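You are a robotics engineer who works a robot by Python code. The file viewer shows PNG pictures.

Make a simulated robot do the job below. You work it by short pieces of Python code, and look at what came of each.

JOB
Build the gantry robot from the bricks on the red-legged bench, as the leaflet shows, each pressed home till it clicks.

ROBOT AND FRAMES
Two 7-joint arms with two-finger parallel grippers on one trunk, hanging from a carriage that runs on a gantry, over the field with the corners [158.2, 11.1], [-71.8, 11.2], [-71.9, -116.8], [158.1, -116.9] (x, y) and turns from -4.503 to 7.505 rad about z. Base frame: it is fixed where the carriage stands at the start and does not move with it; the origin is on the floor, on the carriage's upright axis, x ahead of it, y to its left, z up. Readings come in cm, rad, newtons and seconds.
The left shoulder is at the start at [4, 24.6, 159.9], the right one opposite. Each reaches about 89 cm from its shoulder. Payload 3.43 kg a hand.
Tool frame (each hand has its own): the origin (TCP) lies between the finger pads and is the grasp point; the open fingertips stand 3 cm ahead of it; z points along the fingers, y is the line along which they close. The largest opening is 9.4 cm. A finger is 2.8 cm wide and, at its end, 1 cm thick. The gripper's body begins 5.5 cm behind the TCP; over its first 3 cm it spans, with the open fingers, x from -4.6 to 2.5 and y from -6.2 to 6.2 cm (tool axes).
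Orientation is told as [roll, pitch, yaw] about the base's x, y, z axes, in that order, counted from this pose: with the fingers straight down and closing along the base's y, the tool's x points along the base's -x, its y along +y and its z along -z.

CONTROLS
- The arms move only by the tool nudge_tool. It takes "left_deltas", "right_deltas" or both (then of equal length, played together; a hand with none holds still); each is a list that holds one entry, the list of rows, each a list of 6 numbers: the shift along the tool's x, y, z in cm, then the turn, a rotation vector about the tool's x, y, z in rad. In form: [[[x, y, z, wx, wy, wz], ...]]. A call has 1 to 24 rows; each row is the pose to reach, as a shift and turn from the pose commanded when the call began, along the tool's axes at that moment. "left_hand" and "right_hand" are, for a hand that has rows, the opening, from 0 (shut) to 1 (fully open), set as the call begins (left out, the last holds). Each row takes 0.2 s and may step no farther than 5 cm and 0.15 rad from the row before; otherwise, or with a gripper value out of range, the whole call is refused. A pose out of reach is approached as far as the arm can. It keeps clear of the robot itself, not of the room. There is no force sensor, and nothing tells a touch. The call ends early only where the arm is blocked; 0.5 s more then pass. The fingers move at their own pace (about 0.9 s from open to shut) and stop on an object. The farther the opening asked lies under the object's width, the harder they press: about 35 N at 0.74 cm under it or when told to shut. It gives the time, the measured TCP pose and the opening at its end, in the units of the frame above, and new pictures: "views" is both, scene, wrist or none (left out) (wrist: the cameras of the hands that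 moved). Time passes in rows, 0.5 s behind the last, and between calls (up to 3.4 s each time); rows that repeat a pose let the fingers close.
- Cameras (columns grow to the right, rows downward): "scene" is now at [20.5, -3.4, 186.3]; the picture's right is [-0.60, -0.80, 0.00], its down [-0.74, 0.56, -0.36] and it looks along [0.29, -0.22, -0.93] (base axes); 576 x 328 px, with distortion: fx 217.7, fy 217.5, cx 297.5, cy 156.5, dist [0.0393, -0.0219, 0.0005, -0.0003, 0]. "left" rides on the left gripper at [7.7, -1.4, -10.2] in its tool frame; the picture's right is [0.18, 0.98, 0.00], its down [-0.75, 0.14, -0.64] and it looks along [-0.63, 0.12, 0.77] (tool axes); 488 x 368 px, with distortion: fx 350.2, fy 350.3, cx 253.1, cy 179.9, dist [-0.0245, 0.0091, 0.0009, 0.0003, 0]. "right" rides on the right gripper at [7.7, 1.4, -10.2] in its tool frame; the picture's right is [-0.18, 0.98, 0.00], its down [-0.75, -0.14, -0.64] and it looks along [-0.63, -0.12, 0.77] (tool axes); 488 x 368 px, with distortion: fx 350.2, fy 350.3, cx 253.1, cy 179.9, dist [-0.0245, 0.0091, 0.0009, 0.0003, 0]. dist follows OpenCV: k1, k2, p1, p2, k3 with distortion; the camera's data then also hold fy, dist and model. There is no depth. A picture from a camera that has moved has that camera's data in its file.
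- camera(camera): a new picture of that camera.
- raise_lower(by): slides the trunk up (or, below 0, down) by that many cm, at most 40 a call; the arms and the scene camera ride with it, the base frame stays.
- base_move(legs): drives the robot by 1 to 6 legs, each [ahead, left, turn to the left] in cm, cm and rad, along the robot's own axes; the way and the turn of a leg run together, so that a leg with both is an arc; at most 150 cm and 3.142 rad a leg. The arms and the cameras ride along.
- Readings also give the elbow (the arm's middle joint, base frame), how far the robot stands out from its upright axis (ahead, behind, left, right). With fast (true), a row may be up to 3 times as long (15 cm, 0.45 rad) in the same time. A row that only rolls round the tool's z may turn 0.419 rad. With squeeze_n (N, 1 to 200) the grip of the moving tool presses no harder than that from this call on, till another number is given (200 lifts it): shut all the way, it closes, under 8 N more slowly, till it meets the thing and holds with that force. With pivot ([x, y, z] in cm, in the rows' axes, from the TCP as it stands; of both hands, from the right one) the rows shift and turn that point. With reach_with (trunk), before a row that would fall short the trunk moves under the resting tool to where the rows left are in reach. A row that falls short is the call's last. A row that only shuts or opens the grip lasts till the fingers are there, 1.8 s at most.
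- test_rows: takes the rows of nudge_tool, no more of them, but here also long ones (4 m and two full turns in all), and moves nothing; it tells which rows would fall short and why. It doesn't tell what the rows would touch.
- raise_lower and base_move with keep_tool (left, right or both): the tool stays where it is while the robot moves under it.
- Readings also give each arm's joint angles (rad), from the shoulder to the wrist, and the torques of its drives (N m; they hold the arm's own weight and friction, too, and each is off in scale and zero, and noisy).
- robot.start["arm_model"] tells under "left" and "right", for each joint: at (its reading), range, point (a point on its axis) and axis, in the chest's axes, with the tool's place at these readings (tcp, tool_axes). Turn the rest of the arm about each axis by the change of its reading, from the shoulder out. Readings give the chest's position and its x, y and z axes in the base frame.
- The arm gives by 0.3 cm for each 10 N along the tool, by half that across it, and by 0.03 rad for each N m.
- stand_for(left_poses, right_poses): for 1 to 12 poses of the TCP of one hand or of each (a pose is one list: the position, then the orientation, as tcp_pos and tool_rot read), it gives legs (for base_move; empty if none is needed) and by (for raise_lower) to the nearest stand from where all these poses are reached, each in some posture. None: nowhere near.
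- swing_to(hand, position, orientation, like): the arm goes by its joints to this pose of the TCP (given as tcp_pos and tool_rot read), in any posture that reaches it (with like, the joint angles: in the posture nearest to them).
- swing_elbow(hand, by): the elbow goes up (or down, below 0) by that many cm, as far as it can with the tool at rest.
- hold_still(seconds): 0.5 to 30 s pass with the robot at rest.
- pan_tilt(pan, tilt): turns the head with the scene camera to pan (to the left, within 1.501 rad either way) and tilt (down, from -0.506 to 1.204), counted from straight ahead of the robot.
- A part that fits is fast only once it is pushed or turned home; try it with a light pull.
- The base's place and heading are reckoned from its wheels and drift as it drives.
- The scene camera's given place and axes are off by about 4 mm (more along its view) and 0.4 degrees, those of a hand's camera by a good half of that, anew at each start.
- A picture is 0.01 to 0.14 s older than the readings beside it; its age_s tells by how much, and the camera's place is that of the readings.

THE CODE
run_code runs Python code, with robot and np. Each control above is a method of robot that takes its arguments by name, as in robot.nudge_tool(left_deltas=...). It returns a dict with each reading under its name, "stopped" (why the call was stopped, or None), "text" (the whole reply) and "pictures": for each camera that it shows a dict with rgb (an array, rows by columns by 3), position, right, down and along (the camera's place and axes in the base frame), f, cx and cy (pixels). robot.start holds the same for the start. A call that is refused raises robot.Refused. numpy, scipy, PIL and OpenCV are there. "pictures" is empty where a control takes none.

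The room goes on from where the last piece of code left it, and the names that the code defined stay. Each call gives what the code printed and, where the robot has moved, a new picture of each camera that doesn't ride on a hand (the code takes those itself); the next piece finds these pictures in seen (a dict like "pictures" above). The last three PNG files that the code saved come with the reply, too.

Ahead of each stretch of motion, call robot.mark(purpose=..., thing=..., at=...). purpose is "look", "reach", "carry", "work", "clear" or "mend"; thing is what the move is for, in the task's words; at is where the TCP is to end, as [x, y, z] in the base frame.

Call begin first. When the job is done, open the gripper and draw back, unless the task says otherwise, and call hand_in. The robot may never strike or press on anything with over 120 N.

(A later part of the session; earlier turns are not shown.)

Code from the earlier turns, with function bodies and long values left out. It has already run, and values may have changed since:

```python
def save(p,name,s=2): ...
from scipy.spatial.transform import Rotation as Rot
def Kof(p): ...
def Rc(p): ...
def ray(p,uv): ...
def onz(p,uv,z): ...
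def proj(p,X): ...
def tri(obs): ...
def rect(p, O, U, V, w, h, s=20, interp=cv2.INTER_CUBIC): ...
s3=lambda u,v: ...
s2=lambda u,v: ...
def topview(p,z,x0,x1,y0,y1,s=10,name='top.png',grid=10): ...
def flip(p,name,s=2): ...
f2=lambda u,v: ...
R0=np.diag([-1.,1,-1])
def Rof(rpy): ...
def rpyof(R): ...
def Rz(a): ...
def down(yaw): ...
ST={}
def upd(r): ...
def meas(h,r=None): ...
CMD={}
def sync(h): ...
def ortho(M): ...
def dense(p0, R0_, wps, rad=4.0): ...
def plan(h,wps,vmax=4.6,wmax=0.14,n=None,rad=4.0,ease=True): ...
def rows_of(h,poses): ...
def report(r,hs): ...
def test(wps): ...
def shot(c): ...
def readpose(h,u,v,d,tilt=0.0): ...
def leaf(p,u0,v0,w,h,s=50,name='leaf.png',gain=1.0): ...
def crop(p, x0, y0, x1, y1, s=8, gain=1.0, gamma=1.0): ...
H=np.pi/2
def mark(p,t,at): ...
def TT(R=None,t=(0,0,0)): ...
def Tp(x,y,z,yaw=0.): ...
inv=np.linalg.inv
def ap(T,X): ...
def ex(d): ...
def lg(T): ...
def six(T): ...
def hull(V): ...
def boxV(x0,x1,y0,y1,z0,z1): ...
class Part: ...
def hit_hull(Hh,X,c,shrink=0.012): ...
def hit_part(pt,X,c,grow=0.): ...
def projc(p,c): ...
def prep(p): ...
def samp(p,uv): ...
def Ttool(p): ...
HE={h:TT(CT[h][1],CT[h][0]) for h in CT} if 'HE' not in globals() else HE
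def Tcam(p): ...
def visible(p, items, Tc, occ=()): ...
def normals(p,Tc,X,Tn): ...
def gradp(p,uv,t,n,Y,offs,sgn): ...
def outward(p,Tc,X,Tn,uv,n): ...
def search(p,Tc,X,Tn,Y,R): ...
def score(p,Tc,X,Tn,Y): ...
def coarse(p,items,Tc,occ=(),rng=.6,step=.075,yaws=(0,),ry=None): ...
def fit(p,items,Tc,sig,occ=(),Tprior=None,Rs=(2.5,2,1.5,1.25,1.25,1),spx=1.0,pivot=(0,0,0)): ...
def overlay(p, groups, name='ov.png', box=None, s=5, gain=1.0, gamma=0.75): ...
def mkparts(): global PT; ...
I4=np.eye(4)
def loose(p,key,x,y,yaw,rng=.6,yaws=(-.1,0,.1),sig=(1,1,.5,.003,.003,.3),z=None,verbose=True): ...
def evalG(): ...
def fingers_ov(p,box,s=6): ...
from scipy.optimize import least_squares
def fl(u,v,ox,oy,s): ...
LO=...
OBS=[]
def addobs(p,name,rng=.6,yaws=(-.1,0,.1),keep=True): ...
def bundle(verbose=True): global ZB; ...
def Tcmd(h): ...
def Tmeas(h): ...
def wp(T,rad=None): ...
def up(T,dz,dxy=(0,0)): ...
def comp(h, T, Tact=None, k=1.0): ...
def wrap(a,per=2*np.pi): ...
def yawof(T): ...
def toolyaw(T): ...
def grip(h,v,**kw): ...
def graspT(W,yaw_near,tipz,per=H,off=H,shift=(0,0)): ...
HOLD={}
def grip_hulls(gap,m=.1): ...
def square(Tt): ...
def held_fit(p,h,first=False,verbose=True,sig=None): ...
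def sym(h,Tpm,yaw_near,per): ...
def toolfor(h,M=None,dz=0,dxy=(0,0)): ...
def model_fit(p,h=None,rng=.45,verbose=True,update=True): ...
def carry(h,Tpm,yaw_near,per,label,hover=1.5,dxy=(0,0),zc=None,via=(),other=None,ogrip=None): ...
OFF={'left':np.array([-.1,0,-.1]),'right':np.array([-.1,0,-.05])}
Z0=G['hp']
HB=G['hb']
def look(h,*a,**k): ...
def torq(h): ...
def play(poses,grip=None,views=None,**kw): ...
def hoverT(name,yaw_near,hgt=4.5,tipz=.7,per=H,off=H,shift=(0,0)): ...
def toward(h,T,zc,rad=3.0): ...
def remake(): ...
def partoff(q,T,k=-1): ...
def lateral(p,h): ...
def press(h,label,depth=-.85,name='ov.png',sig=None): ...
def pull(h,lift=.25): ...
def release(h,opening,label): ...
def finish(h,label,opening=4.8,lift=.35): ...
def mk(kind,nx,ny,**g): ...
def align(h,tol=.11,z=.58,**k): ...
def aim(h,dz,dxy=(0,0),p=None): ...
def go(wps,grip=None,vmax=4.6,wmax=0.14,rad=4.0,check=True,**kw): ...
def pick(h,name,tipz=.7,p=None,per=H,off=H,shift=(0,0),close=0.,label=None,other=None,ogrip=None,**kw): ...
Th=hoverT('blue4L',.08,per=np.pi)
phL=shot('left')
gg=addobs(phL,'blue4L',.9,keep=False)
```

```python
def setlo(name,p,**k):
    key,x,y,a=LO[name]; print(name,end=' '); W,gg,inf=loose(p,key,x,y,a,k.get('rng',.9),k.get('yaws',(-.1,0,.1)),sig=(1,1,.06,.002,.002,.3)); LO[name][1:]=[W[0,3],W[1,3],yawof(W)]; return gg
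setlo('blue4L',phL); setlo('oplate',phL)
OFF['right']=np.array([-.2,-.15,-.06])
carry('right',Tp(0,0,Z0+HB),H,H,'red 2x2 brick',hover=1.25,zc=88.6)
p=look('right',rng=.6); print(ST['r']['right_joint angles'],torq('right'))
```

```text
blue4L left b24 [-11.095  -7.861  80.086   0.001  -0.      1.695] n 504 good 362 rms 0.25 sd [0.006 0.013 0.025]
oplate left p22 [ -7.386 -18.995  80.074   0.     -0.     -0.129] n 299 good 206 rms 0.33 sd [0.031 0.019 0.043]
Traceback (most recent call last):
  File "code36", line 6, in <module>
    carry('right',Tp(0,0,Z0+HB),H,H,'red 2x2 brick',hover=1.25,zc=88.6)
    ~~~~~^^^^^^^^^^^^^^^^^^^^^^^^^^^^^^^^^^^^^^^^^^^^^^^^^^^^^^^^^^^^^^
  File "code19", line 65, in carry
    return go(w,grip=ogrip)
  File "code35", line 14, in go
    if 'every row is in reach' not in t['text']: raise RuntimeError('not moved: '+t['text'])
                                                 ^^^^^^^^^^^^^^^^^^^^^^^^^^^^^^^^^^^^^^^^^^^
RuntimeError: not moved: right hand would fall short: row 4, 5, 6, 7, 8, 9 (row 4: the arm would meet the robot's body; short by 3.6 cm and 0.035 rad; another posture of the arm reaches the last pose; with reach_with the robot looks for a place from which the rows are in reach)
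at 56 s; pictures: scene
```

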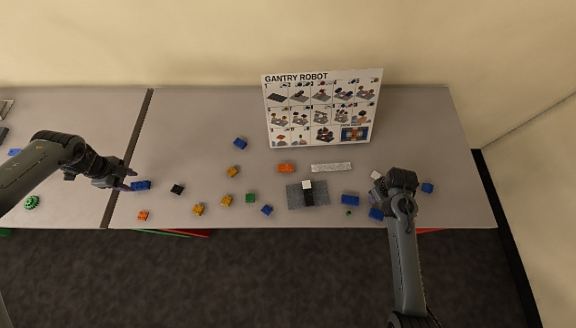

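```python
print(ST['r']['right_elbow'])
mark('carry','red 2x2 brick',toolfor('right')[:3,3])
r=upd(robot.swing_elbow(hand='right',by=6)); print(r['text'])
report(r,['right','left'])
carry('right',Tp(0,0,Z0+HB),H,H,'red 2x2 brick',hover=1.25,zc=88.6)
p=look('right',rng=.6); print(ST['r']['right_joint angles'],torq('right'))
```

```text
[74.6, -48.77, 102.69]
time: 57.7
left_tcp_pos: [-11.36, -7.76, 88.07]
left_tool_rot: [-0.001, -0.004, 0.073]
left_finger_gap: 4.81
left_joint angles: [1.34, 0.983, -2.112, 0.901, -0.888, 0.321, 0.141]
left_joint torques: [20.67, 3.74, 4.54, -3.45, 0.07, -0.05, -0.02]
left_elbow: [-1.89, -30.43, 130.55]
right_tcp_pos: [78.76, -12.88, 83.69]
right_tool_rot: [0.004, -0.001, 1.985]
right_finger_gap: 3.03
right_joint angles: [0.066, 0.112, -0.19, 1.571, 1.216, -1.705, -1.44]
right_joint torques: [11.46, 1.86, 1.16, 7.82, -0.08, 0.15, 0.05]
right_elbow: [77.34, -45.07, 103.58]
right hand out of reach, approached as far as the arm can: row 1
trunk travel left (down, up): [-52.2, 25.9]
robot x, y, heading: [49.67, -54.25, 1.572]
stands out: [51.7, 9.4, 71.1, 34.9]
chest position: [49.55, -54.22, 136.97]
chest axes: [[-0.0027, 1.0, -0.0001], [-1.0, -0.0027, 0.0], [0.0, 0.0001, 1.0]]
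head pan, tilt: [-0.002, 1.152]
right t=57.7 pos [ 78.76 -12.88  83.69] rot [ 0.004 -0.001  1.985] gap 3.03 err [-0.265 -0.221 -0.072] [-0.001  0.004 -0.002] chest 136.97 stopped None
left t=57.7 pos [-11.36  -7.76  88.07] rot [-0.001 -0.004  0.073] gap 4.81 err [-0.28   0.04  -0.446] [-0.001 -0.004 -0.007] chest 136.97 stopped None
Traceback (most recent call last):
  File "code37", line 6, in <module>
    carry('right',Tp(0,0,Z0+HB),H,H,'red 2x2 brick',hover=1.25,zc=88.6)
    ~~~~~^^^^^^^^^^^^^^^^^^^^^^^^^^^^^^^^^^^^^^^^^^^^^^^^^^^^^^^^^^^^^^
  File "code19", line 65, in carry
    return go(w,grip=ogrip)
  File "code35", line 14, in go
    if 'every row is in reach' not in t['text']: raise RuntimeError('not moved: '+t['text'])
                                                 ^^^^^^^^^^^^^^^^^^^^^^^^^^^^^^^^^^^^^^^^^^^
RuntimeError: not moved: right hand would fall short: row 4, 5, 6, 7, 8, 9 (row 4: the arm would meet the robot's body; short by 3.8 cm and 0.035 rad; another posture of the arm reaches the last pose; with reach_with the robot looks for a place from which the rows are in reach)
at 58 s; pictures: scene
```

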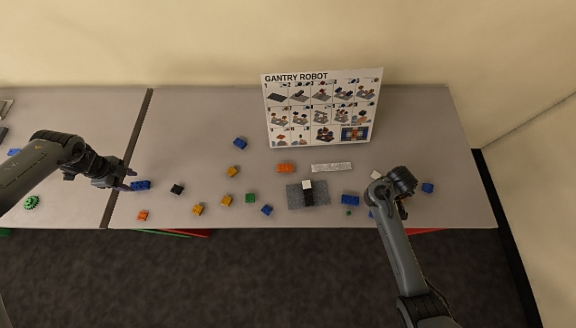

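```python
AM=robot.start['arm_model']
def fk(h,q,chest=None,full=False):
    m=AM[h]; T=np.eye(4); pts=[]
    for k in range(7):
        a=np.array(m['axis'][k]); a/=np.linalg.norm(a); P_=np.array(m['point'][k]); pts.append(ap(T,P_))
        R=Rot.from_rotvec(a*(q[k]-m['at'][k])).as_matrix(); T=T@TT(R,P_-R@P_)
    Tt=T@TT(ortho(np.array(m['tool_axes']).T),m['tcp'])
    C=chest if chest is not None else TT(ortho(np.array(ST['r']['chest axes']).T),ST['r']['chest position'])
    return (C@Tt,ap(C,pts)) if full else C@Tt
print(six(fk('right',ST['r']['right_joint angles'])@TT(R0)),six(fk('left',ST['r']['left_joint angles'])@TT(R0)))
def ik(h,T,q0,fix=None,chest=None):
    rg=np.array(AM[h]['range'])
    def res(q):
        e=lg(inv(T)@fk(h,q,chest)); return np.r_[e[:3],e[3:]*30,(q-q0)*.01,[(q[fix[0]]-fix[1])*30] if fix else []]
    s=least_squares(res,np.clip(q0,rg[:,0]+1e-3,rg[:,1]-1e-3),bounds=(rg[:,0],rg[:,1])); return s.x,np.linalg.norm(s.fun[:6])
Tg=toolfor('right',dz=1.25)
for j5 in [-1.4,-1.2,-.8,-.4,0,.4,.8,1.2,1.4]:
    for q0 in [np.array([0,0,0,1.7,j5,-1.7,0.]),np.array([1.0,.3,1.6,1.3,j5,-.4,-2.5])]:
        qq,e=ik('right',Tg,q0,(4,j5))
        if e<.05: print(j5,qq,'elbow',fk('right',qq,full=True)[1][3])
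A=Tcmd('right')
for nm,w in [('up',[wp(up(A,5))]),('up+5left',[wp(up(A,5)),wp(up(A,5,(-5,0)))]),('up+10left',[wp(up(A,5)),wp(up(A,5,(-10,0)))]),('fwd arc',[wp(up(A,5)),wp(up(Tg,2,(12,6))),wp(up(Tg,2)),wp(Tg)]),('low',[wp(up(A,4)),wp(Tg)]),('to back',[wp(up(A,5)),wp(up(Tg,2,(0,5)))])]:
    print(nm,end=': '); test({'right':w})
```

```text
[ 78.864 -12.938  83.666   0.004   0.002   1.984] [-11.347  -7.682  88.164  -0.001  -0.002   0.075]
-1.4 [ 0.219 -0.288 -0.046  1.379 -1.4   -1.846  1.369] elbow [ 64.354 -40.077 105.985]
-1.2 [ 0.188 -0.243 -0.122  1.436 -1.2   -1.8    1.224] elbow [ 65.607 -41.011 105.331]
-1.2 [ 0.188 -0.243 -0.122  1.436 -1.2   -1.8    1.224] elbow [ 65.607 -41.011 105.331]
-0.8 [ 0.14  -0.172 -0.249  1.521 -0.8   -1.754  0.929] elbow [ 67.571 -42.534 104.469]
-0.8 [ 0.14  -0.172 -0.249  1.521 -0.8   -1.754  0.929] elbow [ 67.571 -42.534 104.469]
-0.4 [ 0.118 -0.114 -0.37   1.57  -0.4   -1.733  0.641] elbow [ 69.169 -43.306 104.016]
-0.4 [ 0.118 -0.114 -0.37   1.57  -0.4   -1.733  0.641] elbow [ 69.169 -43.306 104.016]
0 [ 0.126 -0.067 -0.49   1.586  0.    -1.727  0.359] elbow [ 70.406 -43.199 103.874]
0.4 [ 0.161 -0.035 -0.609  1.57   0.4   -1.733  0.077] elbow [ 71.171 -42.222 104.016]
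0.8 [ 0.221 -0.019 -0.725  1.521  0.8   -1.754 -0.211] elbow [ 71.397 -40.462 104.47 ]
1.2 [ 0.306 -0.018 -0.841  1.436  1.2   -1.801 -0.506] elbow [ 71.193 -37.986 105.333]
1.4 [ 0.36  -0.016 -0.908  1.379  1.4   -1.846 -0.651] elbow [ 71.094 -36.425 105.987]
up: 2 rows: every row is in reach
up+5left: 2 rows: every row is in reach
up+10left: 4 rows: right hand would fall short: row 4 (row 4: the arm would meet the robot's body; short by 1.2 cm and 0.0 rad; another posture of the arm reaches the last pose; with reach_with the robot looks for a place from which the rows are in reach)
fwd arc: 9 rows: right hand would fall short: row 3, 4, 5, 6, 7, 8, 9 (row 3: the arm would meet the robot's body; short by 0.8 cm and 0.017 rad; another posture of the arm reaches the last pose; with reach_with the robot looks for a place from which the rows are in reach)
low: 8 rows: right hand would fall short: row 4, 5, 6, 7, 8 (row 4: the arm would meet the robot's body; short by 3.0 cm and 0.035 rad; another posture of the arm reaches the last pose; with reach_with the robot looks for a place from which the rows are in reach)
to back: 8 rows: right hand would fall short: row 3, 4, 5, 6, 7, 8 (row 3: the arm would meet the robot's body; short by 1.0 cm and 0.017 rad; another posture of the arm reaches the last pose; with reach_with the robot looks for a place from which the rows are in reach)
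at 58 s; pictures: scene
```

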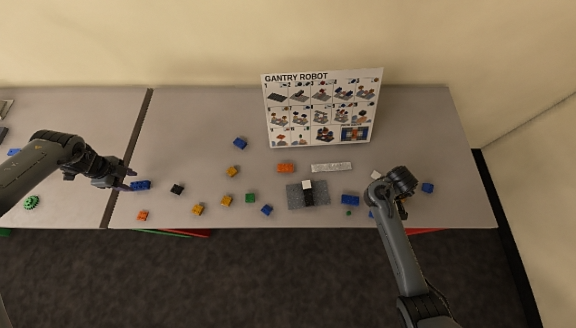

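```python
Tsw=up(Tg,92.8-Tg[2,3]); q1,_=ik('right',up(Tmeas('right'),9.1),np.array(ST['r']['right_joint angles'])); print(q1,_)
cands=[]
for j5 in [-1.4,-1.35,-1.3,-1.25,-1.2,-1.1]:
    for j3 in (-1.3,-2.0):
        qq,e=ik('right',Tsw,np.array([1.1,.2,j3,1.4,j5,-.5,2.5]),(4,j5)); 
        if e<.05: print(j5,qq,'elbow',fk('right',qq,full=True)[1][3]); cands.append(qq)
qe,e=ik('right',Tsw,np.array([1.2,.25,-1.8,1.45,-1.35,-.3,2.6])); print(qe,e)
for s in np.linspace(0,1,11):
    T=fk('right',q1+(qe-q1)*s); print('%.1f'%s,T[:3,3],'tilt %.2f yaw %.2f'%(np.arccos(-T[2,2]),toolyaw(T)))
# how high can the elbow-out posture work over the plate?
for z in (85,90,95,100):
    qq,e=ik('right',up(Tg,z-Tg[2,3]),qe); print(z,qq,round(e,3))
```

```text
[ 0.078  0.365 -0.346  1.854  1.04  -2.007 -1.067] 6.965417180095291e-06
-1.4 [ 1.201  0.269 -1.625  1.534 -1.4   -0.35   2.68 ] elbow [ 80.056 -18.963 124.717]
-1.4 [ 1.201  0.269 -1.625  1.534 -1.4   -0.35   2.68 ] elbow [ 80.056 -18.963 124.717]
-1.35 [ 1.252  0.264 -1.698  1.546 -1.35  -0.303  2.704] elbow [ 79.906 -18.429 126.094]
-1.35 [ 1.252  0.264 -1.698  1.546 -1.35  -0.303  2.704] elbow [ 79.906 -18.429 126.094]
-1.3 [ 1.302  0.256 -1.769  1.559 -1.3   -0.258  2.73 ] elbow [ 79.661 -17.95  127.461]
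-1.3 [ 1.302  0.256 -1.769  1.559 -1.3   -0.258  2.73 ] elbow [ 79.661 -17.95  127.461]
-1.25 [ 1.35   0.244 -1.837  1.57  -1.25  -0.215  2.756] elbow [ 79.328 -17.528 128.809]
-1.25 [ 1.35   0.244 -1.837  1.57  -1.25  -0.215  2.756] elbow [ 79.328 -17.528 128.809]
-1.2 [ 1.397  0.23  -1.903  1.581 -1.2   -0.174  2.783] elbow [ 78.915 -17.164 130.127]
-1.2 [ 1.397  0.23  -1.903  1.581 -1.2   -0.174  2.783] elbow [ 78.915 -17.164 130.127]
-1.1 [ 1.484  0.195 -2.027  1.602 -1.1   -0.101  2.838] elbow [ 77.875 -16.608 132.651]
-1.1 [ 1.484  0.195 -2.027  1.602 -1.1   -0.101  2.838] elbow [ 77.875 -16.608 132.651]
[ 1.257  0.263 -1.704  1.548 -1.346 -0.299  2.707] 1.0213801367968274e-06
0.0 [ 78.76 -12.88  92.79] tilt 0.00 yaw 1.99
0.1 [75.647 -6.701 94.996] tilt 0.23 yaw 1.96
0.2 [70.596 -0.811 98.041] tilt 0.45 yaw 1.98
0.3 [ 63.692   3.604 101.271] tilt 0.66 yaw 2.05
0.4 [ 55.701   5.645 103.792] tilt 0.82 yaw 2.13
0.5 [ 47.942   5.021 104.752] tilt 0.90 yaw 2.17
0.6 [ 41.963   2.163 103.69 ] tilt 0.89 yaw 2.13
0.7 [ 39.13   -1.938 100.811] tilt 0.78 yaw 2.07
0.8 [40.229 -6.1   97.053] tilt 0.59 yaw 2.02
0.9 [45.214 -9.378 93.871] tilt 0.32 yaw 1.92
1.0 [ 53.164 -11.391  92.8  ] tilt 0.00 yaw 1.71
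85 [ 1.152  0.213 -1.792  1.364 -1.179 -0.338  2.566] 0.0
90 [ 1.218  0.249 -1.735  1.488 -1.288 -0.321  2.658] 0.0
95 [ 1.288  0.273 -1.681  1.59  -1.388 -0.277  2.743] 0.0
100 [ 1.372  0.287 -1.639  1.675 -1.466 -0.203  2.819] 0.0
at 58 s; pictures: none, as the robot has not moved
```

```python
mark('carry','red 2x2 brick',toolfor('right')[:3,3])
go({'right':[wp(up(Tcmd('right'),8.6))]})
Tsw=up(Tg,92.3-Tg[2,3])
def swing(h,T,like):
    r=upd(robot.swing_to(hand=h,position=[float(x) for x in T[:3,3]],orientation=[float(x) for x in rpyof(T[:3,:3])],like=[float(x) for x in like]))
    CMD[h]=(T[:3,3].copy(),T[:3,:3].copy()); report(r,[h]); print(r[h+'_joint angles'],r[h+'_elbow'],[l for l in r['text'].split('\n') if ':' not in l[:28] or 'reach' in l]); return r
r=swing('right',Tsw,[1.35,.244,-1.837,1.57,-1.25,-.215,2.756])
```

```text
right t=59.5 pos [ 78.81 -12.92  92.59] rot [ 0.004 -0.001  1.985] gap 3.03 err [-0.215 -0.261  0.228] [-0.001  0.004 -0.002] chest 136.95 stopped None
Traceback (most recent call last):
  File "code40", line 8, in <module>
    r=swing('right',Tsw,[1.35,.244,-1.837,1.57,-1.25,-.215,2.756])
  File "code40", line 6, in swing
    r=upd(robot.swing_to(hand=h,position=[float(x) for x in T[:3,3]],orientation=[float(x) for x in rpyof(T[:3,:3])],like=[float(x) for x in like]))
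          ~~~~~~~~~~~~~~^^^^^^^^^^^^^^^^^^^^^^^^^^^^^^^^^^^^^^^^^^^^^^^^^^^^^^^^^^^^^^^^^^^^^^^^^^^^^^^^^^^^^^^^^^^^^^^^^^^^^^^^^^^^^^^^^^^^^^^^^^^
Refused: it found no way there; nothing moved
at 59 s; pictures: scene
```

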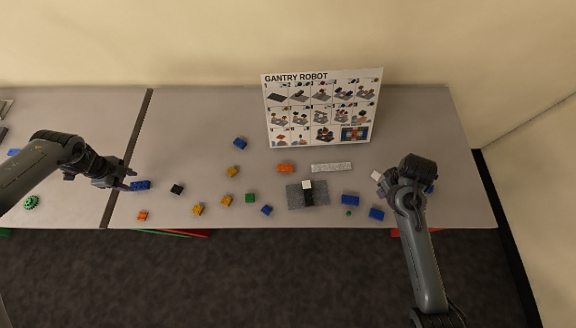

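```python
q1=np.array(ST['r']['right_joint angles']); print(q1,ST['r']['right_elbow'])
def dev(h,qa,qb):
    Ts=[fk(h,qa+(qb-qa)*s) for s in np.linspace(0,1,21)]; X=np.array([T[:3,3] for T in Ts]); d=X[-1]-X[0]
    t=np.clip((X-X[0])@d/(d@d+1e-9),0,1); e=np.linalg.norm(X-X[0]-t[:,None]*d,axis=1)
    return 'dev %.1f zmin %.1f ymax %.1f xrange %.0f..%.0f tilt %.2f'%(e.max(),X[:,2].min(),X[:,1].max(),X[:,0].min(),X[:,0].max(),max(np.arccos(min(1,-T[2,2])) for T in Ts))
for j5 in [-1.46,-1.4,-1.35,-1.25,-1.1]:
    qq,e=ik('right',Tsw,np.array([1.1,.2,-1.5,1.4,j5,-.5,2.5]),(4,j5)); print(j5,qq,round(e,3),dev('right',q1,qq))
A=Tcmd('right'); Tg=toolfor('right',dz=1.25)
def pit(T,a): return TT(Rot.from_rotvec([a,0,0]).as_matrix()@T[:3,:3],T[:3,3])
for nm,w in [('direct',[wp(up(Tg,2)),wp(Tg)]),('pitched',[wp(pit(up(Tg,3,(15,4)),.35)),wp(pit(up(Tg,3),.35)),wp(Tg)]),('far',[wp(up(Tg,2,(18,12))),wp(up(Tg,2,(5,10))),wp(up(Tg,2)),wp(Tg)]),('pitched2',[wp(pit(up(Tg,3,(18,8)),.6)),wp(pit(up(Tg,3,(0,5)),.5)),wp(Tg)])]:
    print(nm,end=': '); t=test({'right':w})
print(t.keys())
print(robot.stand_for(right_poses=[[*map(float,Tg[:3,3]),*map(float,rpyof(Tg[:3,:3]))]])['text'])
```

```text
[-0.009  0.178 -0.098  1.902  0.541 -1.925 -0.824] [79.77, -47.35, 103.26]
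-1.46 [ 1.122  0.269 -1.525  1.506 -1.46  -0.426  2.639] 0.0 dev 19.6 zmin 92.3 ymax 4.1 xrange 40..79 tilt 0.80
-1.4 [ 1.185  0.268 -1.616  1.522 -1.4   -0.365  2.667] 0.0 dev 21.0 zmin 92.3 ymax 4.3 xrange 38..79 tilt 0.84
-1.35 [ 1.236  0.263 -1.689  1.534 -1.35  -0.316  2.691] 0.0 dev 22.3 zmin 92.3 ymax 4.4 xrange 37..79 tilt 0.87
-1.25 [ 1.335  0.244 -1.831  1.558 -1.25  -0.226  2.744] 0.0 dev 24.8 zmin 92.3 ymax 4.5 xrange 34..79 tilt 0.94
-1.1 [ 1.469  0.195 -2.024  1.59  -1.1   -0.109  2.828] 0.0 dev 28.8 zmin 92.3 ymax 4.5 xrange 30..79 tilt 1.04
direct: 8 rows: right hand would fall short: row 1, 2, 3, 4, 5, 6, 7, 8 (row 1: the arm would meet the robot's body; short by 2.0 cm and 0.017 rad; another posture of the arm reaches the last pose; with reach_with the robot looks for a place from which the rows are in reach)
pitched: 11 rows: every row is in reach
far: 10 rows: right hand would fall short: row 1, 2, 3, 4, 5, 6, 7, 8, 9, 10 (row 1: the arm would meet the robot's body; short by 1.6 cm and 0.035 rad; another posture of the arm reaches the last pose; with reach_with the robot looks for a place from which the rows are in reach)
pitched2: 14 rows: right hand would fall short: row 5 (row 5: the arm would meet the robot's body; short by 1.0 cm and 0.052 rad; another posture of the arm reaches the last pose; with reach_with the robot looks for a place from which the rows are in reach)
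dict_keys(['stopped', 'text', 'right hand would fall short', 'pictures'])
legs: []
by: 0.0
at 59 s; pictures: scene
```

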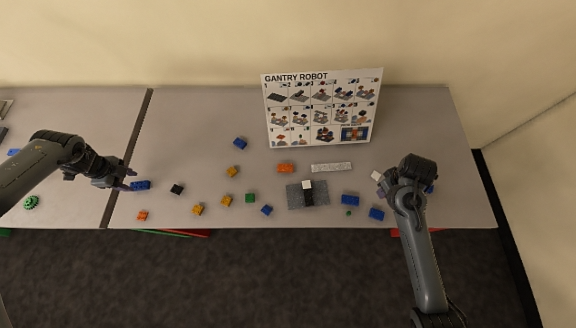

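```python
Tg=up(toolfor('right',dz=1.3),.0)
ok=None
for a in (.25,.3,.35,.4):
    w=[wp(pit(up(Tg,3,(15,4)),a)),wp(pit(up(Tg,3,(2,.5)),a*.9),1.0),wp(up(Tg,1.8),1.0),wp(Tg)]
    print(a,end=' '); t=test({'right':w})
    if 'every row' in t['text']: ok=w; break
mark('carry','red 2x2 brick',toolfor('right')[:3,3])
go({'right':ok}); print(ST['r']['right_joint angles'],ST['r']['right_elbow'])
p=look('right',rng=.6)
```

```text
0.25 9 rows: right hand would fall short: row 8 (row 8: the arm would meet the robot's body; short by 0.6 cm and 0.052 rad; another posture of the arm reaches the last pose; with reach_with the robot looks for a place from which the rows are in reach)
0.3 10 rows: right hand would fall short: row 9 (row 9: the arm would meet the robot's body; short by 0.5 cm and 0.052 rad; another posture of the arm reaches the last pose; with reach_with the robot looks for a place from which the rows are in reach)
0.35 10 rows: right hand would fall short: row 9 (row 9: the arm would meet the robot's body; short by 0.5 cm and 0.07 rad; another posture of the arm reaches the last pose; with reach_with the robot looks for a place from which the rows are in reach)
0.4 11 rows: right hand would fall short: row 10 (row 10: the arm would meet the robot's body; short by 0.6 cm and 0.087 rad; another posture of the arm reaches the last pose; with reach_with the robot looks for a place from which the rows are in reach)
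Traceback (most recent call last):
  File "code42", line 9, in <module>
    go({'right':ok}); print(ST['r']['right_joint angles'],ST['r']['right_elbow'])
    ~~^^^^^^^^^^^^^^
  File "code35", line 9, in go
    ps={h:plan(h,w,vmax[h] if isinstance(vmax,dict) else vmax,wmax,None,rad=rad) for h,w in wps.items()}
          ~~~~^^^^^^^^^^^^^^^^^^^^^^^^^^^^^^^^^^^^^^^^^^^^^^^^^^^^^^^^^^^^^^^^^^
  File "code7", line 40, in plan
    p0,Ra=CMD[h]; P_,T_,sl=dense(p0,Ra,wps,rad); Q=sl(T_)
                           ~~~~~^^^^^^^^^^^^^^^
  File "code7", line 24, in dense
    pts=[np.array(p0,float)]+[np.array(w[0],float) for w in wps]; Rs=[R0_]+[w[1] for w in wps]
                                                            ^^^
TypeError: 'NoneType' object is not iterable
at 59 s; pictures: scene
```

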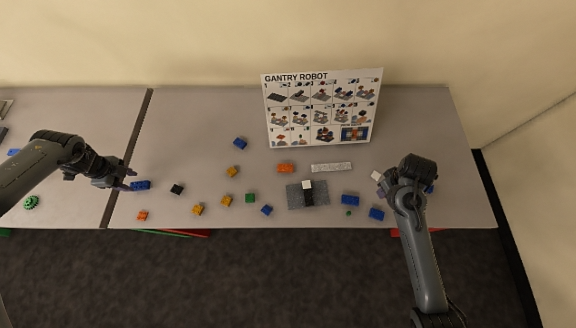

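```python
def tl(T,a,b): return TT(Rot.from_rotvec([a,b,0]).as_matrix()@T[:3,:3],T[:3,3])
def quiet_test(h,w):
    ps=plan(h,w)
    if len(ps)>24: ps=[ps[int(i)] for i in np.linspace(0,len(ps)-1,24)]
    return robot.test_rows(**{h+'_deltas':[rows_of(h,ps)]})['text'],len(ps)
for a in (0,.2,.35,.5):
    for b in (0,.2,.35,.5):
        w=[wp(tl(up(Tg,3.5,(17,2)),a,b)),wp(tl(up(Tg,3,(6,.5)),a*.6,b*.8),1.0),wp(up(Tg,1.8),1.0),wp(Tg,0),wp(up(Tg,9))]
        s,n=quiet_test('right',w); print(a,b,n,s[:130])
```

```text
0 0 10 right hand would fall short: row 1, 2, 3, 4, 5, 6, 7, 8, 9, 10 (row 1: the arm would meet the robot's body; short by 2.2 cm and 0.
0 0.2 10 right hand would fall short: row 1, 2, 3, 4, 5, 6, 7, 8, 9, 10 (row 1: the arm would meet the robot's body; short by 1.7 cm and 0.
0 0.35 12 right hand would fall short: row 1, 2, 3, 4, 5, 6, 7, 8, 9, 10, 11, 12 (row 1: the arm would meet the robot's body; short by 0.7 c
0 0.5 13 right hand would fall short: row 8, 9, 10, 11, 12, 13 (row 8: the arm would meet the robot's body; short by 1.7 cm and 0.105 rad; 
0.2 0 10 right hand would fall short: row 6 (row 6: the arm would meet the robot's body; short by 2.0 cm and 0.035 rad; another posture of 
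0.2 0.2 11 right hand would fall short: row 9 (row 9: the arm would meet the robot's body; short by 3.4 cm and 0.0 rad; another posture of th
0.2 0.35 12 right hand would fall short: row 8 (row 8: the arm would meet the robot's body; short by 1.4 cm and 0.07 rad; another posture of t
0.2 0.5 14 right hand would fall short: row 10, 14 (row 10: the arm would meet the robot's body; short by 1.5 cm and 0.105 rad; another postu
0.35 0 11 right hand would fall short: row 8 (row 8: the arm would meet the robot's body; short by 0.8 cm and 0.017 rad; another posture of 
0.35 0.2 12 right hand would fall short: row 4, 5, 8 (row 4: the arm would meet the robot's body; short by 0.8 cm and 0.052 rad; another postu
0.35 0.35 13 right hand would fall short: row 4, 5, 6, 7, 9 (row 4: the arm would meet the robot's body; short by 1.5 cm and 0.087 rad; another
0.35 0.5 14 right hand would fall short: row 5, 6, 7, 8, 9, 10 (row 5: the arm would meet the robot's body; short by 1.8 cm and 0.14 rad; anot
0.5 0 13 right hand would fall short: row 9 (row 9: the arm would meet the robot's body; short by 0.8 cm and 0.035 rad; another posture of 
0.5 0.2 13 right hand would fall short: row 4, 5, 6, 10 (row 4: the arm would meet the robot's body; short by 1.4 cm and 0.087 rad; another p
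0.5 0.35 14 right hand would fall short: row 4, 5, 6, 7, 8 (row 4: the arm would meet the robot's body; short by 1.7 cm and 0.122 rad; another
0.5 0.5 15 right hand would fall short: row 4, 5, 6, 7, 8, 9, 10, 11 (row 4: the arm would meet the robot's body; short by 1.7 cm and 0.14 ra
at 59 s; pictures: scene
```

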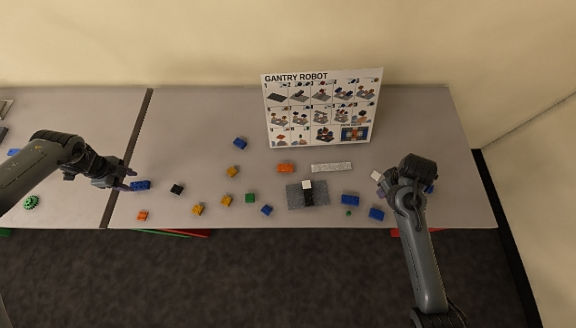

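```python
Tw=pit(up(Tg,3.2,(3,0)),.35)
qq,e=ik('right',Tw,np.array([.2,0,-.4,1.6,0,-1.3,.3]),(4,0.))
for j5 in [0,-.3,-.6,-.9,-1.05,-1.15]:
    qq,e=ik('right',Tw,qq,(4,j5)); print(j5,qq,round(e,3),fk('right',qq,full=True)[1][3])
w=[wp(pit(up(Tg,3.5,(16,3)),.33)),wp(Tw)]
print(quiet_test('right',w))
mark('carry','red 2x2 brick',toolfor('right')[:3,3])
go({'right':w}); print(ST['r']['right_joint angles'],ST['r']['right_elbow'])
r=upd(robot.swing_elbow(hand='right',by=22)); print(r['text'])
```

```text
0 [ 0.083  0.228 -0.687  1.872  0.    -1.522  0.583] 0.0 [ 79.871 -44.944 103.811]
-0.3 [ 0.084  0.217 -0.621  1.866 -0.3   -1.523  0.818] 0.0 [ 79.637 -44.78  103.798]
-0.6 [ 0.1    0.197 -0.564  1.847 -0.6   -1.523  1.058] 0.0 [ 79.132 -44.143 103.828]
-0.9 [ 0.132  0.174 -0.52   1.816 -0.9   -1.523  1.309] 0.0 [ 78.455 -43.008 103.959]
-1.05 [ 0.155  0.162 -0.506  1.796 -1.05  -1.522  1.442] 0.0 [ 78.091 -42.246 104.087]
-1.15 [ 0.172  0.155 -0.5    1.78  -1.15  -1.52   1.534] 0.0 [ 77.858 -41.66  104.207]
('every row is in reach', 8)
right t=61.5 pos [ 55.96 -11.69  90.62] rot [-0.052 -0.349  1.717] gap 3.05 err [-0.204 -0.299 -0.064] [ 0.002 -0.001 -0.001] chest 136.95 stopped None
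[0.145, 0.206, -0.887, 1.829, 0.86, -1.527, -0.091] [78.36, -43.22, 104.03]
time: 64.5
left_tcp_pos: [-11.34, -7.71, 88.16]
left_tool_rot: [-0.001, -0.004, 0.073]
left_finger_gap: 4.81
left_joint angles: [1.342, 0.984, -2.112, 0.904, -0.89, 0.321, 0.141]
left_joint torques: [20.94, 3.81, 4.43, -3.66, 0.05, 0.01, -0.03]
left_elbow: [-1.89, -30.43, 130.55]
right_tcp_pos: [55.89, -11.7, 90.62]
right_tool_rot: [-0.053, -0.348, 1.718]
right_finger_gap: 3.05
right_joint angles: [0.162, 0.194, -0.911, 1.813, 0.986, -1.529, -0.197]
right_joint torques: [10.54, -4.16, 2.67, 8.17, -0.07, 0.4, -0.01]
right_elbow: [78.12, -42.8, 103.72]
right hand out of reach, approached as far as the arm can: row 1
trunk travel left (down, up): [-52.1, 26.0]
robot x, y, heading: [49.67, -54.25, 1.572]
stands out: [51.7, 9.4, 71.1, 35.6]
chest position: [49.52, -54.23, 136.71]
chest axes: [[-0.0027, 1.0, 0.0], [-1.0, -0.0027, 0.0], [0.0, 0.0, 1.0]]
head pan, tilt: [-0.002, 1.152]
at 64 s; pictures: scene
```

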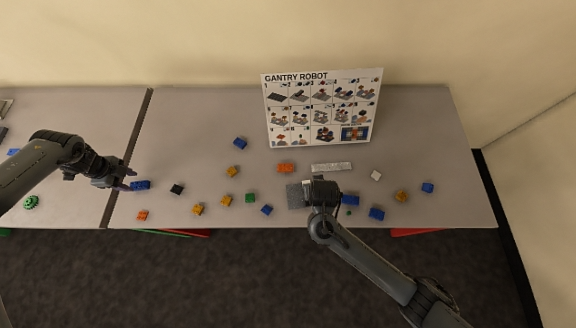

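```python
q1=np.array(ST['r']['right_joint angles'])
for nm,T in [('vert 90.6',up(Tg,3.2)),('vert 92',up(Tg,4.6)),('pitch .35',Tw),('pitch .2',pit(up(Tg,3.2),.2))]:
    qq=np.array([1.1,.2,-1.5,1.4,-1.3,-.5,2.5])
    for j5 in [-1.46,-1.42,-1.38,-1.3]:
        qq,e=ik('right',T,qq,(4,j5))
        if e<.05: print(nm,j5,qq,dev('right',q1,qq))
A=Tcmd('right')
for nm,T in [('x-',up(A,0,(-4,0))),('x+',up(A,0,(4,0))),('y-',up(A,0,(0,-4))),('y+',up(A,0,(0,4))),('z+',up(A,4)),('z-',up(A,-2)),('unpitch',pit(A,-.14)),('pitch',pit(A,.14))]:
    print(nm,quiet_test('right',[wp(T)])[0][:140])
def rows_test(h,ps): return robot.test_rows(**{h+'_deltas':[rows_of(h,ps)]})['text']
for n in (4,8,14):
    for dz in (0,1.5,3):
        ps=plan('right',[wp(up(Tg,dz))],n=n,ease=False)+[wp(up(Tg,z)) for z in (dz+1,4,6,9)]
        print(n,dz,rows_test('right',ps)[:150])
```

```text
vert 90.6 -1.46 [ 1.07   0.263 -1.487  1.468 -1.46  -0.475  2.593] dev 17.7 zmin 90.2 ymax -3.1 xrange 37..56 tilt 0.81
vert 90.6 -1.42 [ 1.113  0.264 -1.551  1.479 -1.42  -0.43   2.613] dev 18.5 zmin 90.2 ymax -3.1 xrange 36..56 tilt 0.84
vert 90.6 -1.38 [ 1.155  0.263 -1.614  1.49  -1.38  -0.387  2.634] dev 19.4 zmin 90.2 ymax -3.2 xrange 35..56 tilt 0.87
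vert 90.6 -1.3 [ 1.239  0.253 -1.736  1.511 -1.3   -0.306  2.678] dev 21.2 zmin 90.2 ymax -3.4 xrange 34..56 tilt 0.92
vert 92 -1.46 [ 1.123  0.269 -1.525  1.507 -1.46  -0.426  2.639] dev 18.5 zmin 90.5 ymax -2.9 xrange 36..56 tilt 0.85
vert 92 -1.42 [ 1.164  0.269 -1.586  1.517 -1.42  -0.384  2.657] dev 19.3 zmin 90.5 ymax -3.0 xrange 35..56 tilt 0.88
vert 92 -1.38 [ 1.206  0.267 -1.645  1.528 -1.38  -0.345  2.676] dev 20.1 zmin 90.5 ymax -3.1 xrange 35..56 tilt 0.90
vert 92 -1.3 [ 1.287  0.256 -1.761  1.547 -1.3   -0.269  2.717] dev 21.8 zmin 90.5 ymax -3.2 xrange 33..56 tilt 0.95
pitch .35 -1.46 [ 0.743  0.399 -1.194  1.731 -1.46  -1.059  2.48 ] dev 11.3 zmin 90.5 ymax -6.1 xrange 46..56 tilt 0.64
pitch .35 -1.42 [ 0.814  0.414 -1.289  1.739 -1.42  -1.007  2.523] dev 12.4 zmin 90.5 ymax -5.9 xrange 45..56 tilt 0.67
pitch .35 -1.38 [ 0.884  0.422 -1.382  1.746 -1.38  -0.957  2.565] dev 13.5 zmin 90.5 ymax -5.7 xrange 44..56 tilt 0.70
pitch .35 -1.3 [ 1.022  0.423 -1.561  1.761 -1.3   -0.866  2.644] dev 15.9 zmin 90.5 ymax -5.6 xrange 42..56 tilt 0.76
pitch .2 -1.46 [ 0.958  0.304 -1.404  1.601 -1.46  -0.77   2.619] dev 14.7 zmin 90.5 ymax -4.6 xrange 40..56 tilt 0.74
pitch .2 -1.42 [ 1.009  0.308 -1.475  1.61  -1.42  -0.725  2.644] dev 15.6 zmin 90.5 ymax -4.6 xrange 39..56 tilt 0.77
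pitch .2 -1.38 [ 1.06   0.308 -1.545  1.619 -1.38  -0.682  2.67 ] dev 16.6 zmin 90.5 ymax -4.6 xrange 38..56 tilt 0.79
pitch .2 -1.3 [ 1.161  0.299 -1.681  1.637 -1.3   -0.599  2.723] dev 18.6 zmin 90.5 ymax -4.6 xrange 36..56 tilt 0.85
x- every row is in reach
x+ every row is in reach
y- every row is in reach
y+ every row is in reach
z+ every row is in reach
z- every row is in reach
unpitch every row is in reach
pitch every row is in reach
4 0 every row is in reach
4 1.5 every row is in reach
4 3 every row is in reach
8 0 every row is in reach
8 1.5 every row is in reach
8 3 every row is in reach
14 0 every row is in reach
14 1.5 every row is in reach
14 3 every row is in reach
at 64 s; pictures: scene
```

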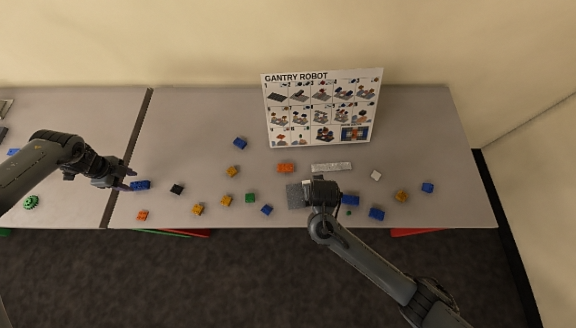

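```python
mark('carry','red 2x2 brick',toolfor('right')[:3,3])
go({'right':[wp(up(Tg,1.6),.8),wp(Tg)]},wmax=.11); print(ST['r']['right_joint angles'],ST['r']['right_elbow'])
p=look('right',rng=.6)
```

```text
right t=66.7 pos [ 52.96 -11.65  87.39] rot [ 0.003 -0.001  1.708] gap 3.05 err [-0.204 -0.259 -0.094] [-0.     0.003 -0.001] chest 136.66 stopped None
[0.157, -0.033, -0.614, 1.583, 0.4, -1.74, 0.082] [71.29, -42.39, 103.94]
held b22 in tool [ 0.012  0.033 -3.565 -0.001  0.    -1.573] change [ 0.004  0.019 -0.007  0.    -0.     0.   ] good 135 rms 0.47
model [ 53.108 -11.387  80.038   0.001  -0.004   0.13 ] n 1577 good 927 rms 0.27 sd [0.003 0.005 0.007 0.002 0.001 0.001]
>>> brick - goal (model axes) [-0.209 -0.224  1.228 -0.     0.007  0.005]
at 67 s; pictures: scene, ov.png
```

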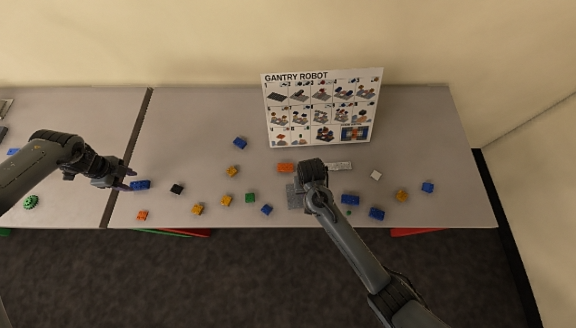

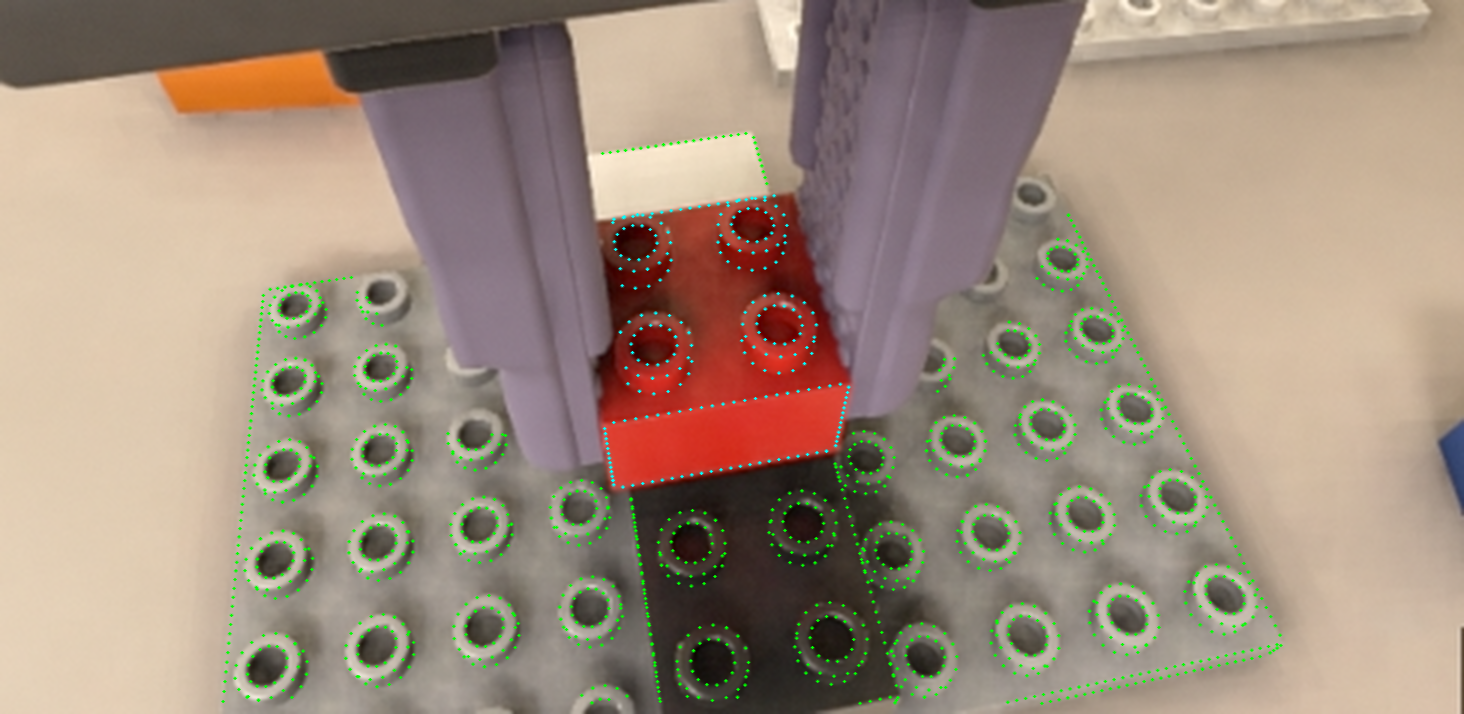

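```python
def align(h,tol=.11,z=.58,zmin=.47,dxy=(0,0),**k):
    p=HOLD[h]['p']
    if lateral(p,h)>tol*.7 or p['d'][2]>1.3:
        play({h:[wp(aim(h,(p['d'][2]+2*z)/3,dxy)),wp(aim(h,z,dxy))]}); p=look(h,rng=.3,**k)
    for i in range(2):
        if lateral(p,h)<=tol: break
        z=max(zmin,min(z,p['d'][2])-.06); play({h:[wp(aim(h,z,dxy))]}); p=look(h,rng=.3,**k)
    assert lateral(p,h)<=tol*1.2,'not lined up'
    return p
align('right',z=.75,zmin=.68,dxy=(0,-.02)); p=press('right','red 2x2 brick',-.85)
```

```text
right t=67.4 pos [ 53.09 -11.49  87.02] rot [ 0.003 -0.001  1.708] gap 3.05 err [-0.258 -0.329  0.012] [-0.     0.003  0.005] chest 136.66 stopped None
held b22 in tool [ 0.014  0.029 -3.57  -0.001 -0.    -1.572] change [ 0.004  0.003 -0.004 -0.    -0.     0.001] good 138 rms 0.45
model [ 53.104 -11.522  80.026  -0.001  -0.004   0.131] n 1527 good 909 rms 0.27 sd [0.003 0.004 0.007 0.002 0.001 0.001]
>>> brick - goal (model axes) [-0.035  0.049  0.865  0.001  0.007  0.005]
right t=68.5 pos [ 52.98 -11.4   86.6 ] rot [0.    0.001 1.7  ] gap 3.05 err [-0.421 -0.195  1.307] [-0.002 -0.     0.001] chest 136.7 stopped None
held b22 in tool [ 0.016  0.041 -3.565 -0.001  0.    -1.572] change [-0.012  0.002  0.005  0.     0.001  0.   ] good 132 rms 0.43
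model [ 53.049 -11.352  80.118  -0.002  -0.003   0.134] n 1556 good 918 rms 0.28 sd [0.003 0.004 0.007 0.002 0.001 0.001]
>>> brick - goal (model axes) [-0.108 -0.03   0.357 -0.     0.003 -0.006]
torque change [ -6.93   4.62   0.87 -10.11  -0.26   2.13  -0.15]
at 69 s; pictures: scene, ov.png
```

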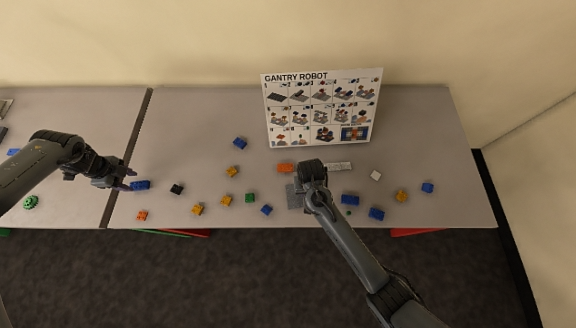

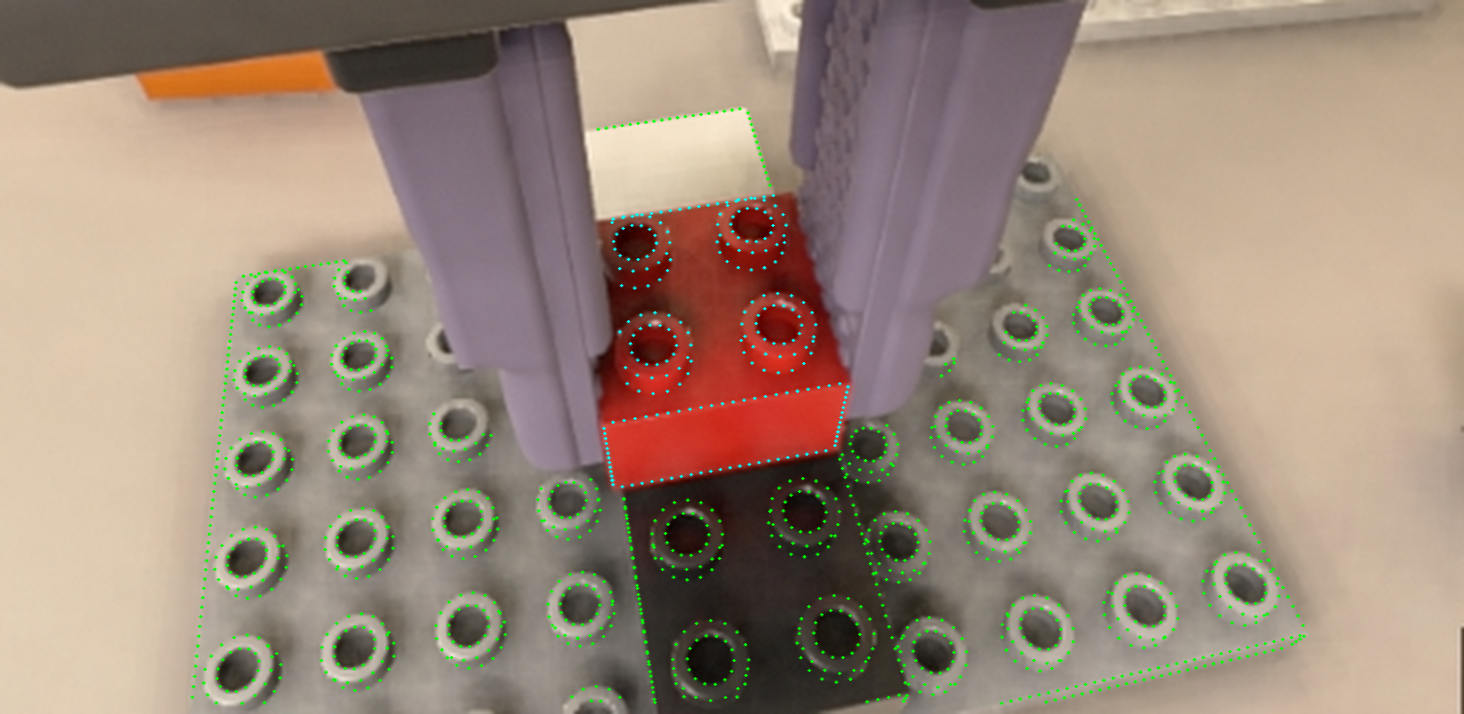

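```python
p0=HOLD['right']['p0']; mark('mend','red 2x2 brick',toolfor('right')[:3,3])
play({'right':[wp(aim('right',-.1,p=p0)),wp(aim('right',.42,(.05,.0),p=p0)),wp(aim('right',.42,(.12,.0),p=p0))]})
p=look('right',rng=.3); print(torq('right'))
```

```text
right t=69.4 pos [ 53.21 -11.44  86.55] rot [ 0.003 -0.002  1.7  ] gap 3.05 err [-0.301 -0.25  -0.014] [0.001 0.003 0.001] chest 136.81 stopped None
held b22 in tool [ 0.025  0.032 -3.575 -0.001 -0.001 -1.571] change [ 0.009  0.009 -0.01   0.    -0.001  0.001] good 140 rms 0.42
model [ 53.184 -11.389  80.066  -0.     -0.005   0.132] n 1532 good 898 rms 0.27 sd [0.003 0.004 0.007 0.002 0.001 0.001]
>>> brick - goal (model axes) [-0.009 -0.022  0.35   0.002  0.007 -0.003]
[11.64 -6.01  0.8   8.51 -0.04  0.09 -0.03]
at 69 s; pictures: scene, ov.png
```

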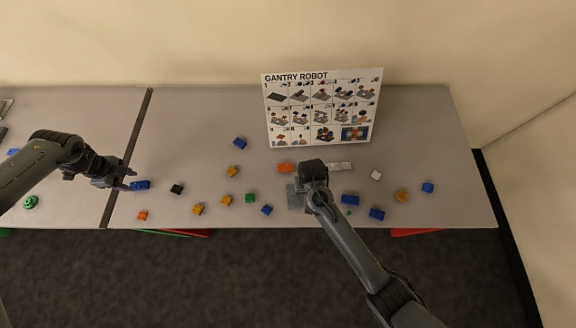

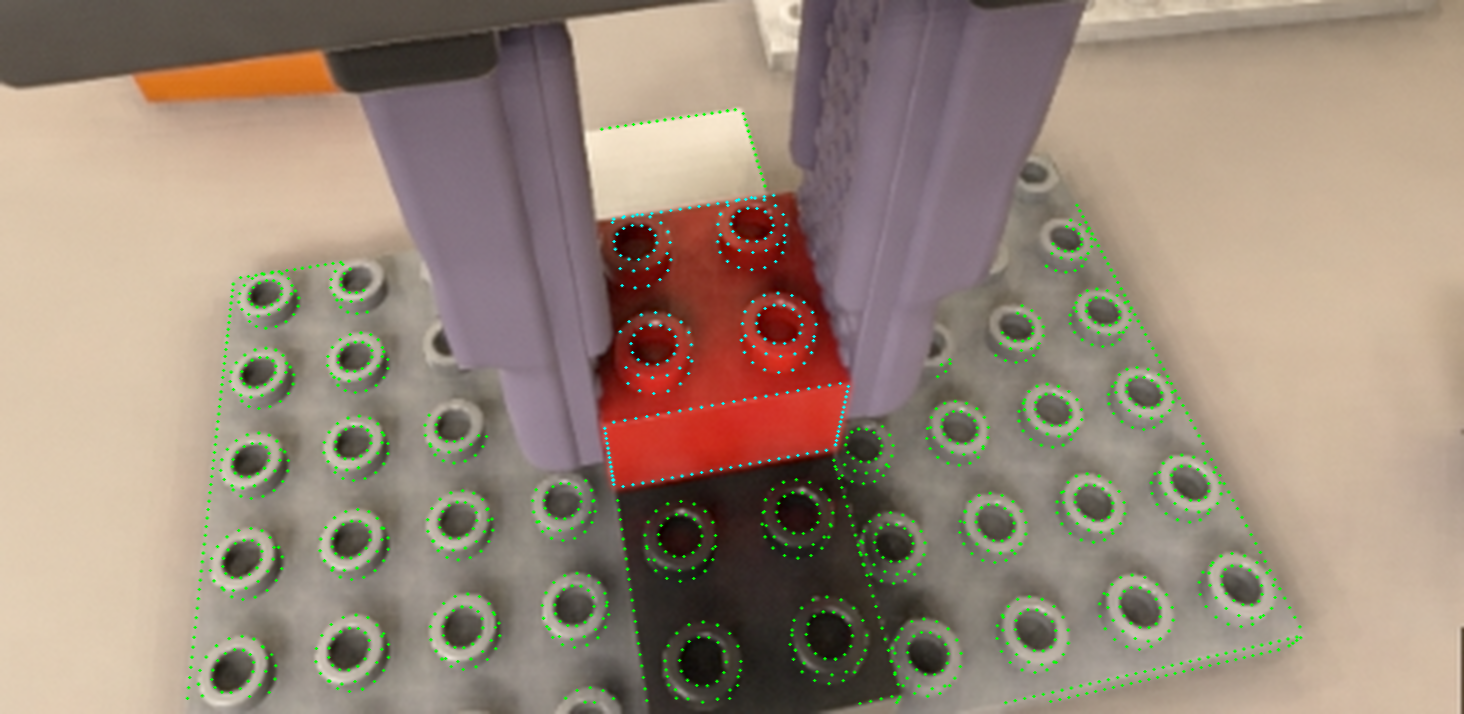

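```python
p=press('right','red 2x2 brick',-.8)
```

```text
right t=70.6 pos [ 53.16 -11.47  86.51] rot [ 0.007 -0.006  1.699] gap 3.05 err [-0.367 -0.303  1.095] [ 0.004  0.008 -0.003] chest 136.76 stopped None
held b22 in tool [ 0.027  0.032 -3.577 -0.001 -0.001 -1.571] change [ 0.     0.002 -0.003  0.    -0.     0.   ] good 141 rms 0.42
model [ 53.053 -11.411  80.032  -0.     -0.002   0.131] n 1531 good 903 rms 0.27 sd [0.003 0.004 0.007 0.002 0.001 0.001]
>>> brick - goal (model axes) [ 0.049 -0.025  0.341  0.006  0.009 -0.003]
torque change [-5.99  4.48  0.02 -9.36  0.1   1.51  0.02]
at 71 s; pictures: scene, ov.png
```

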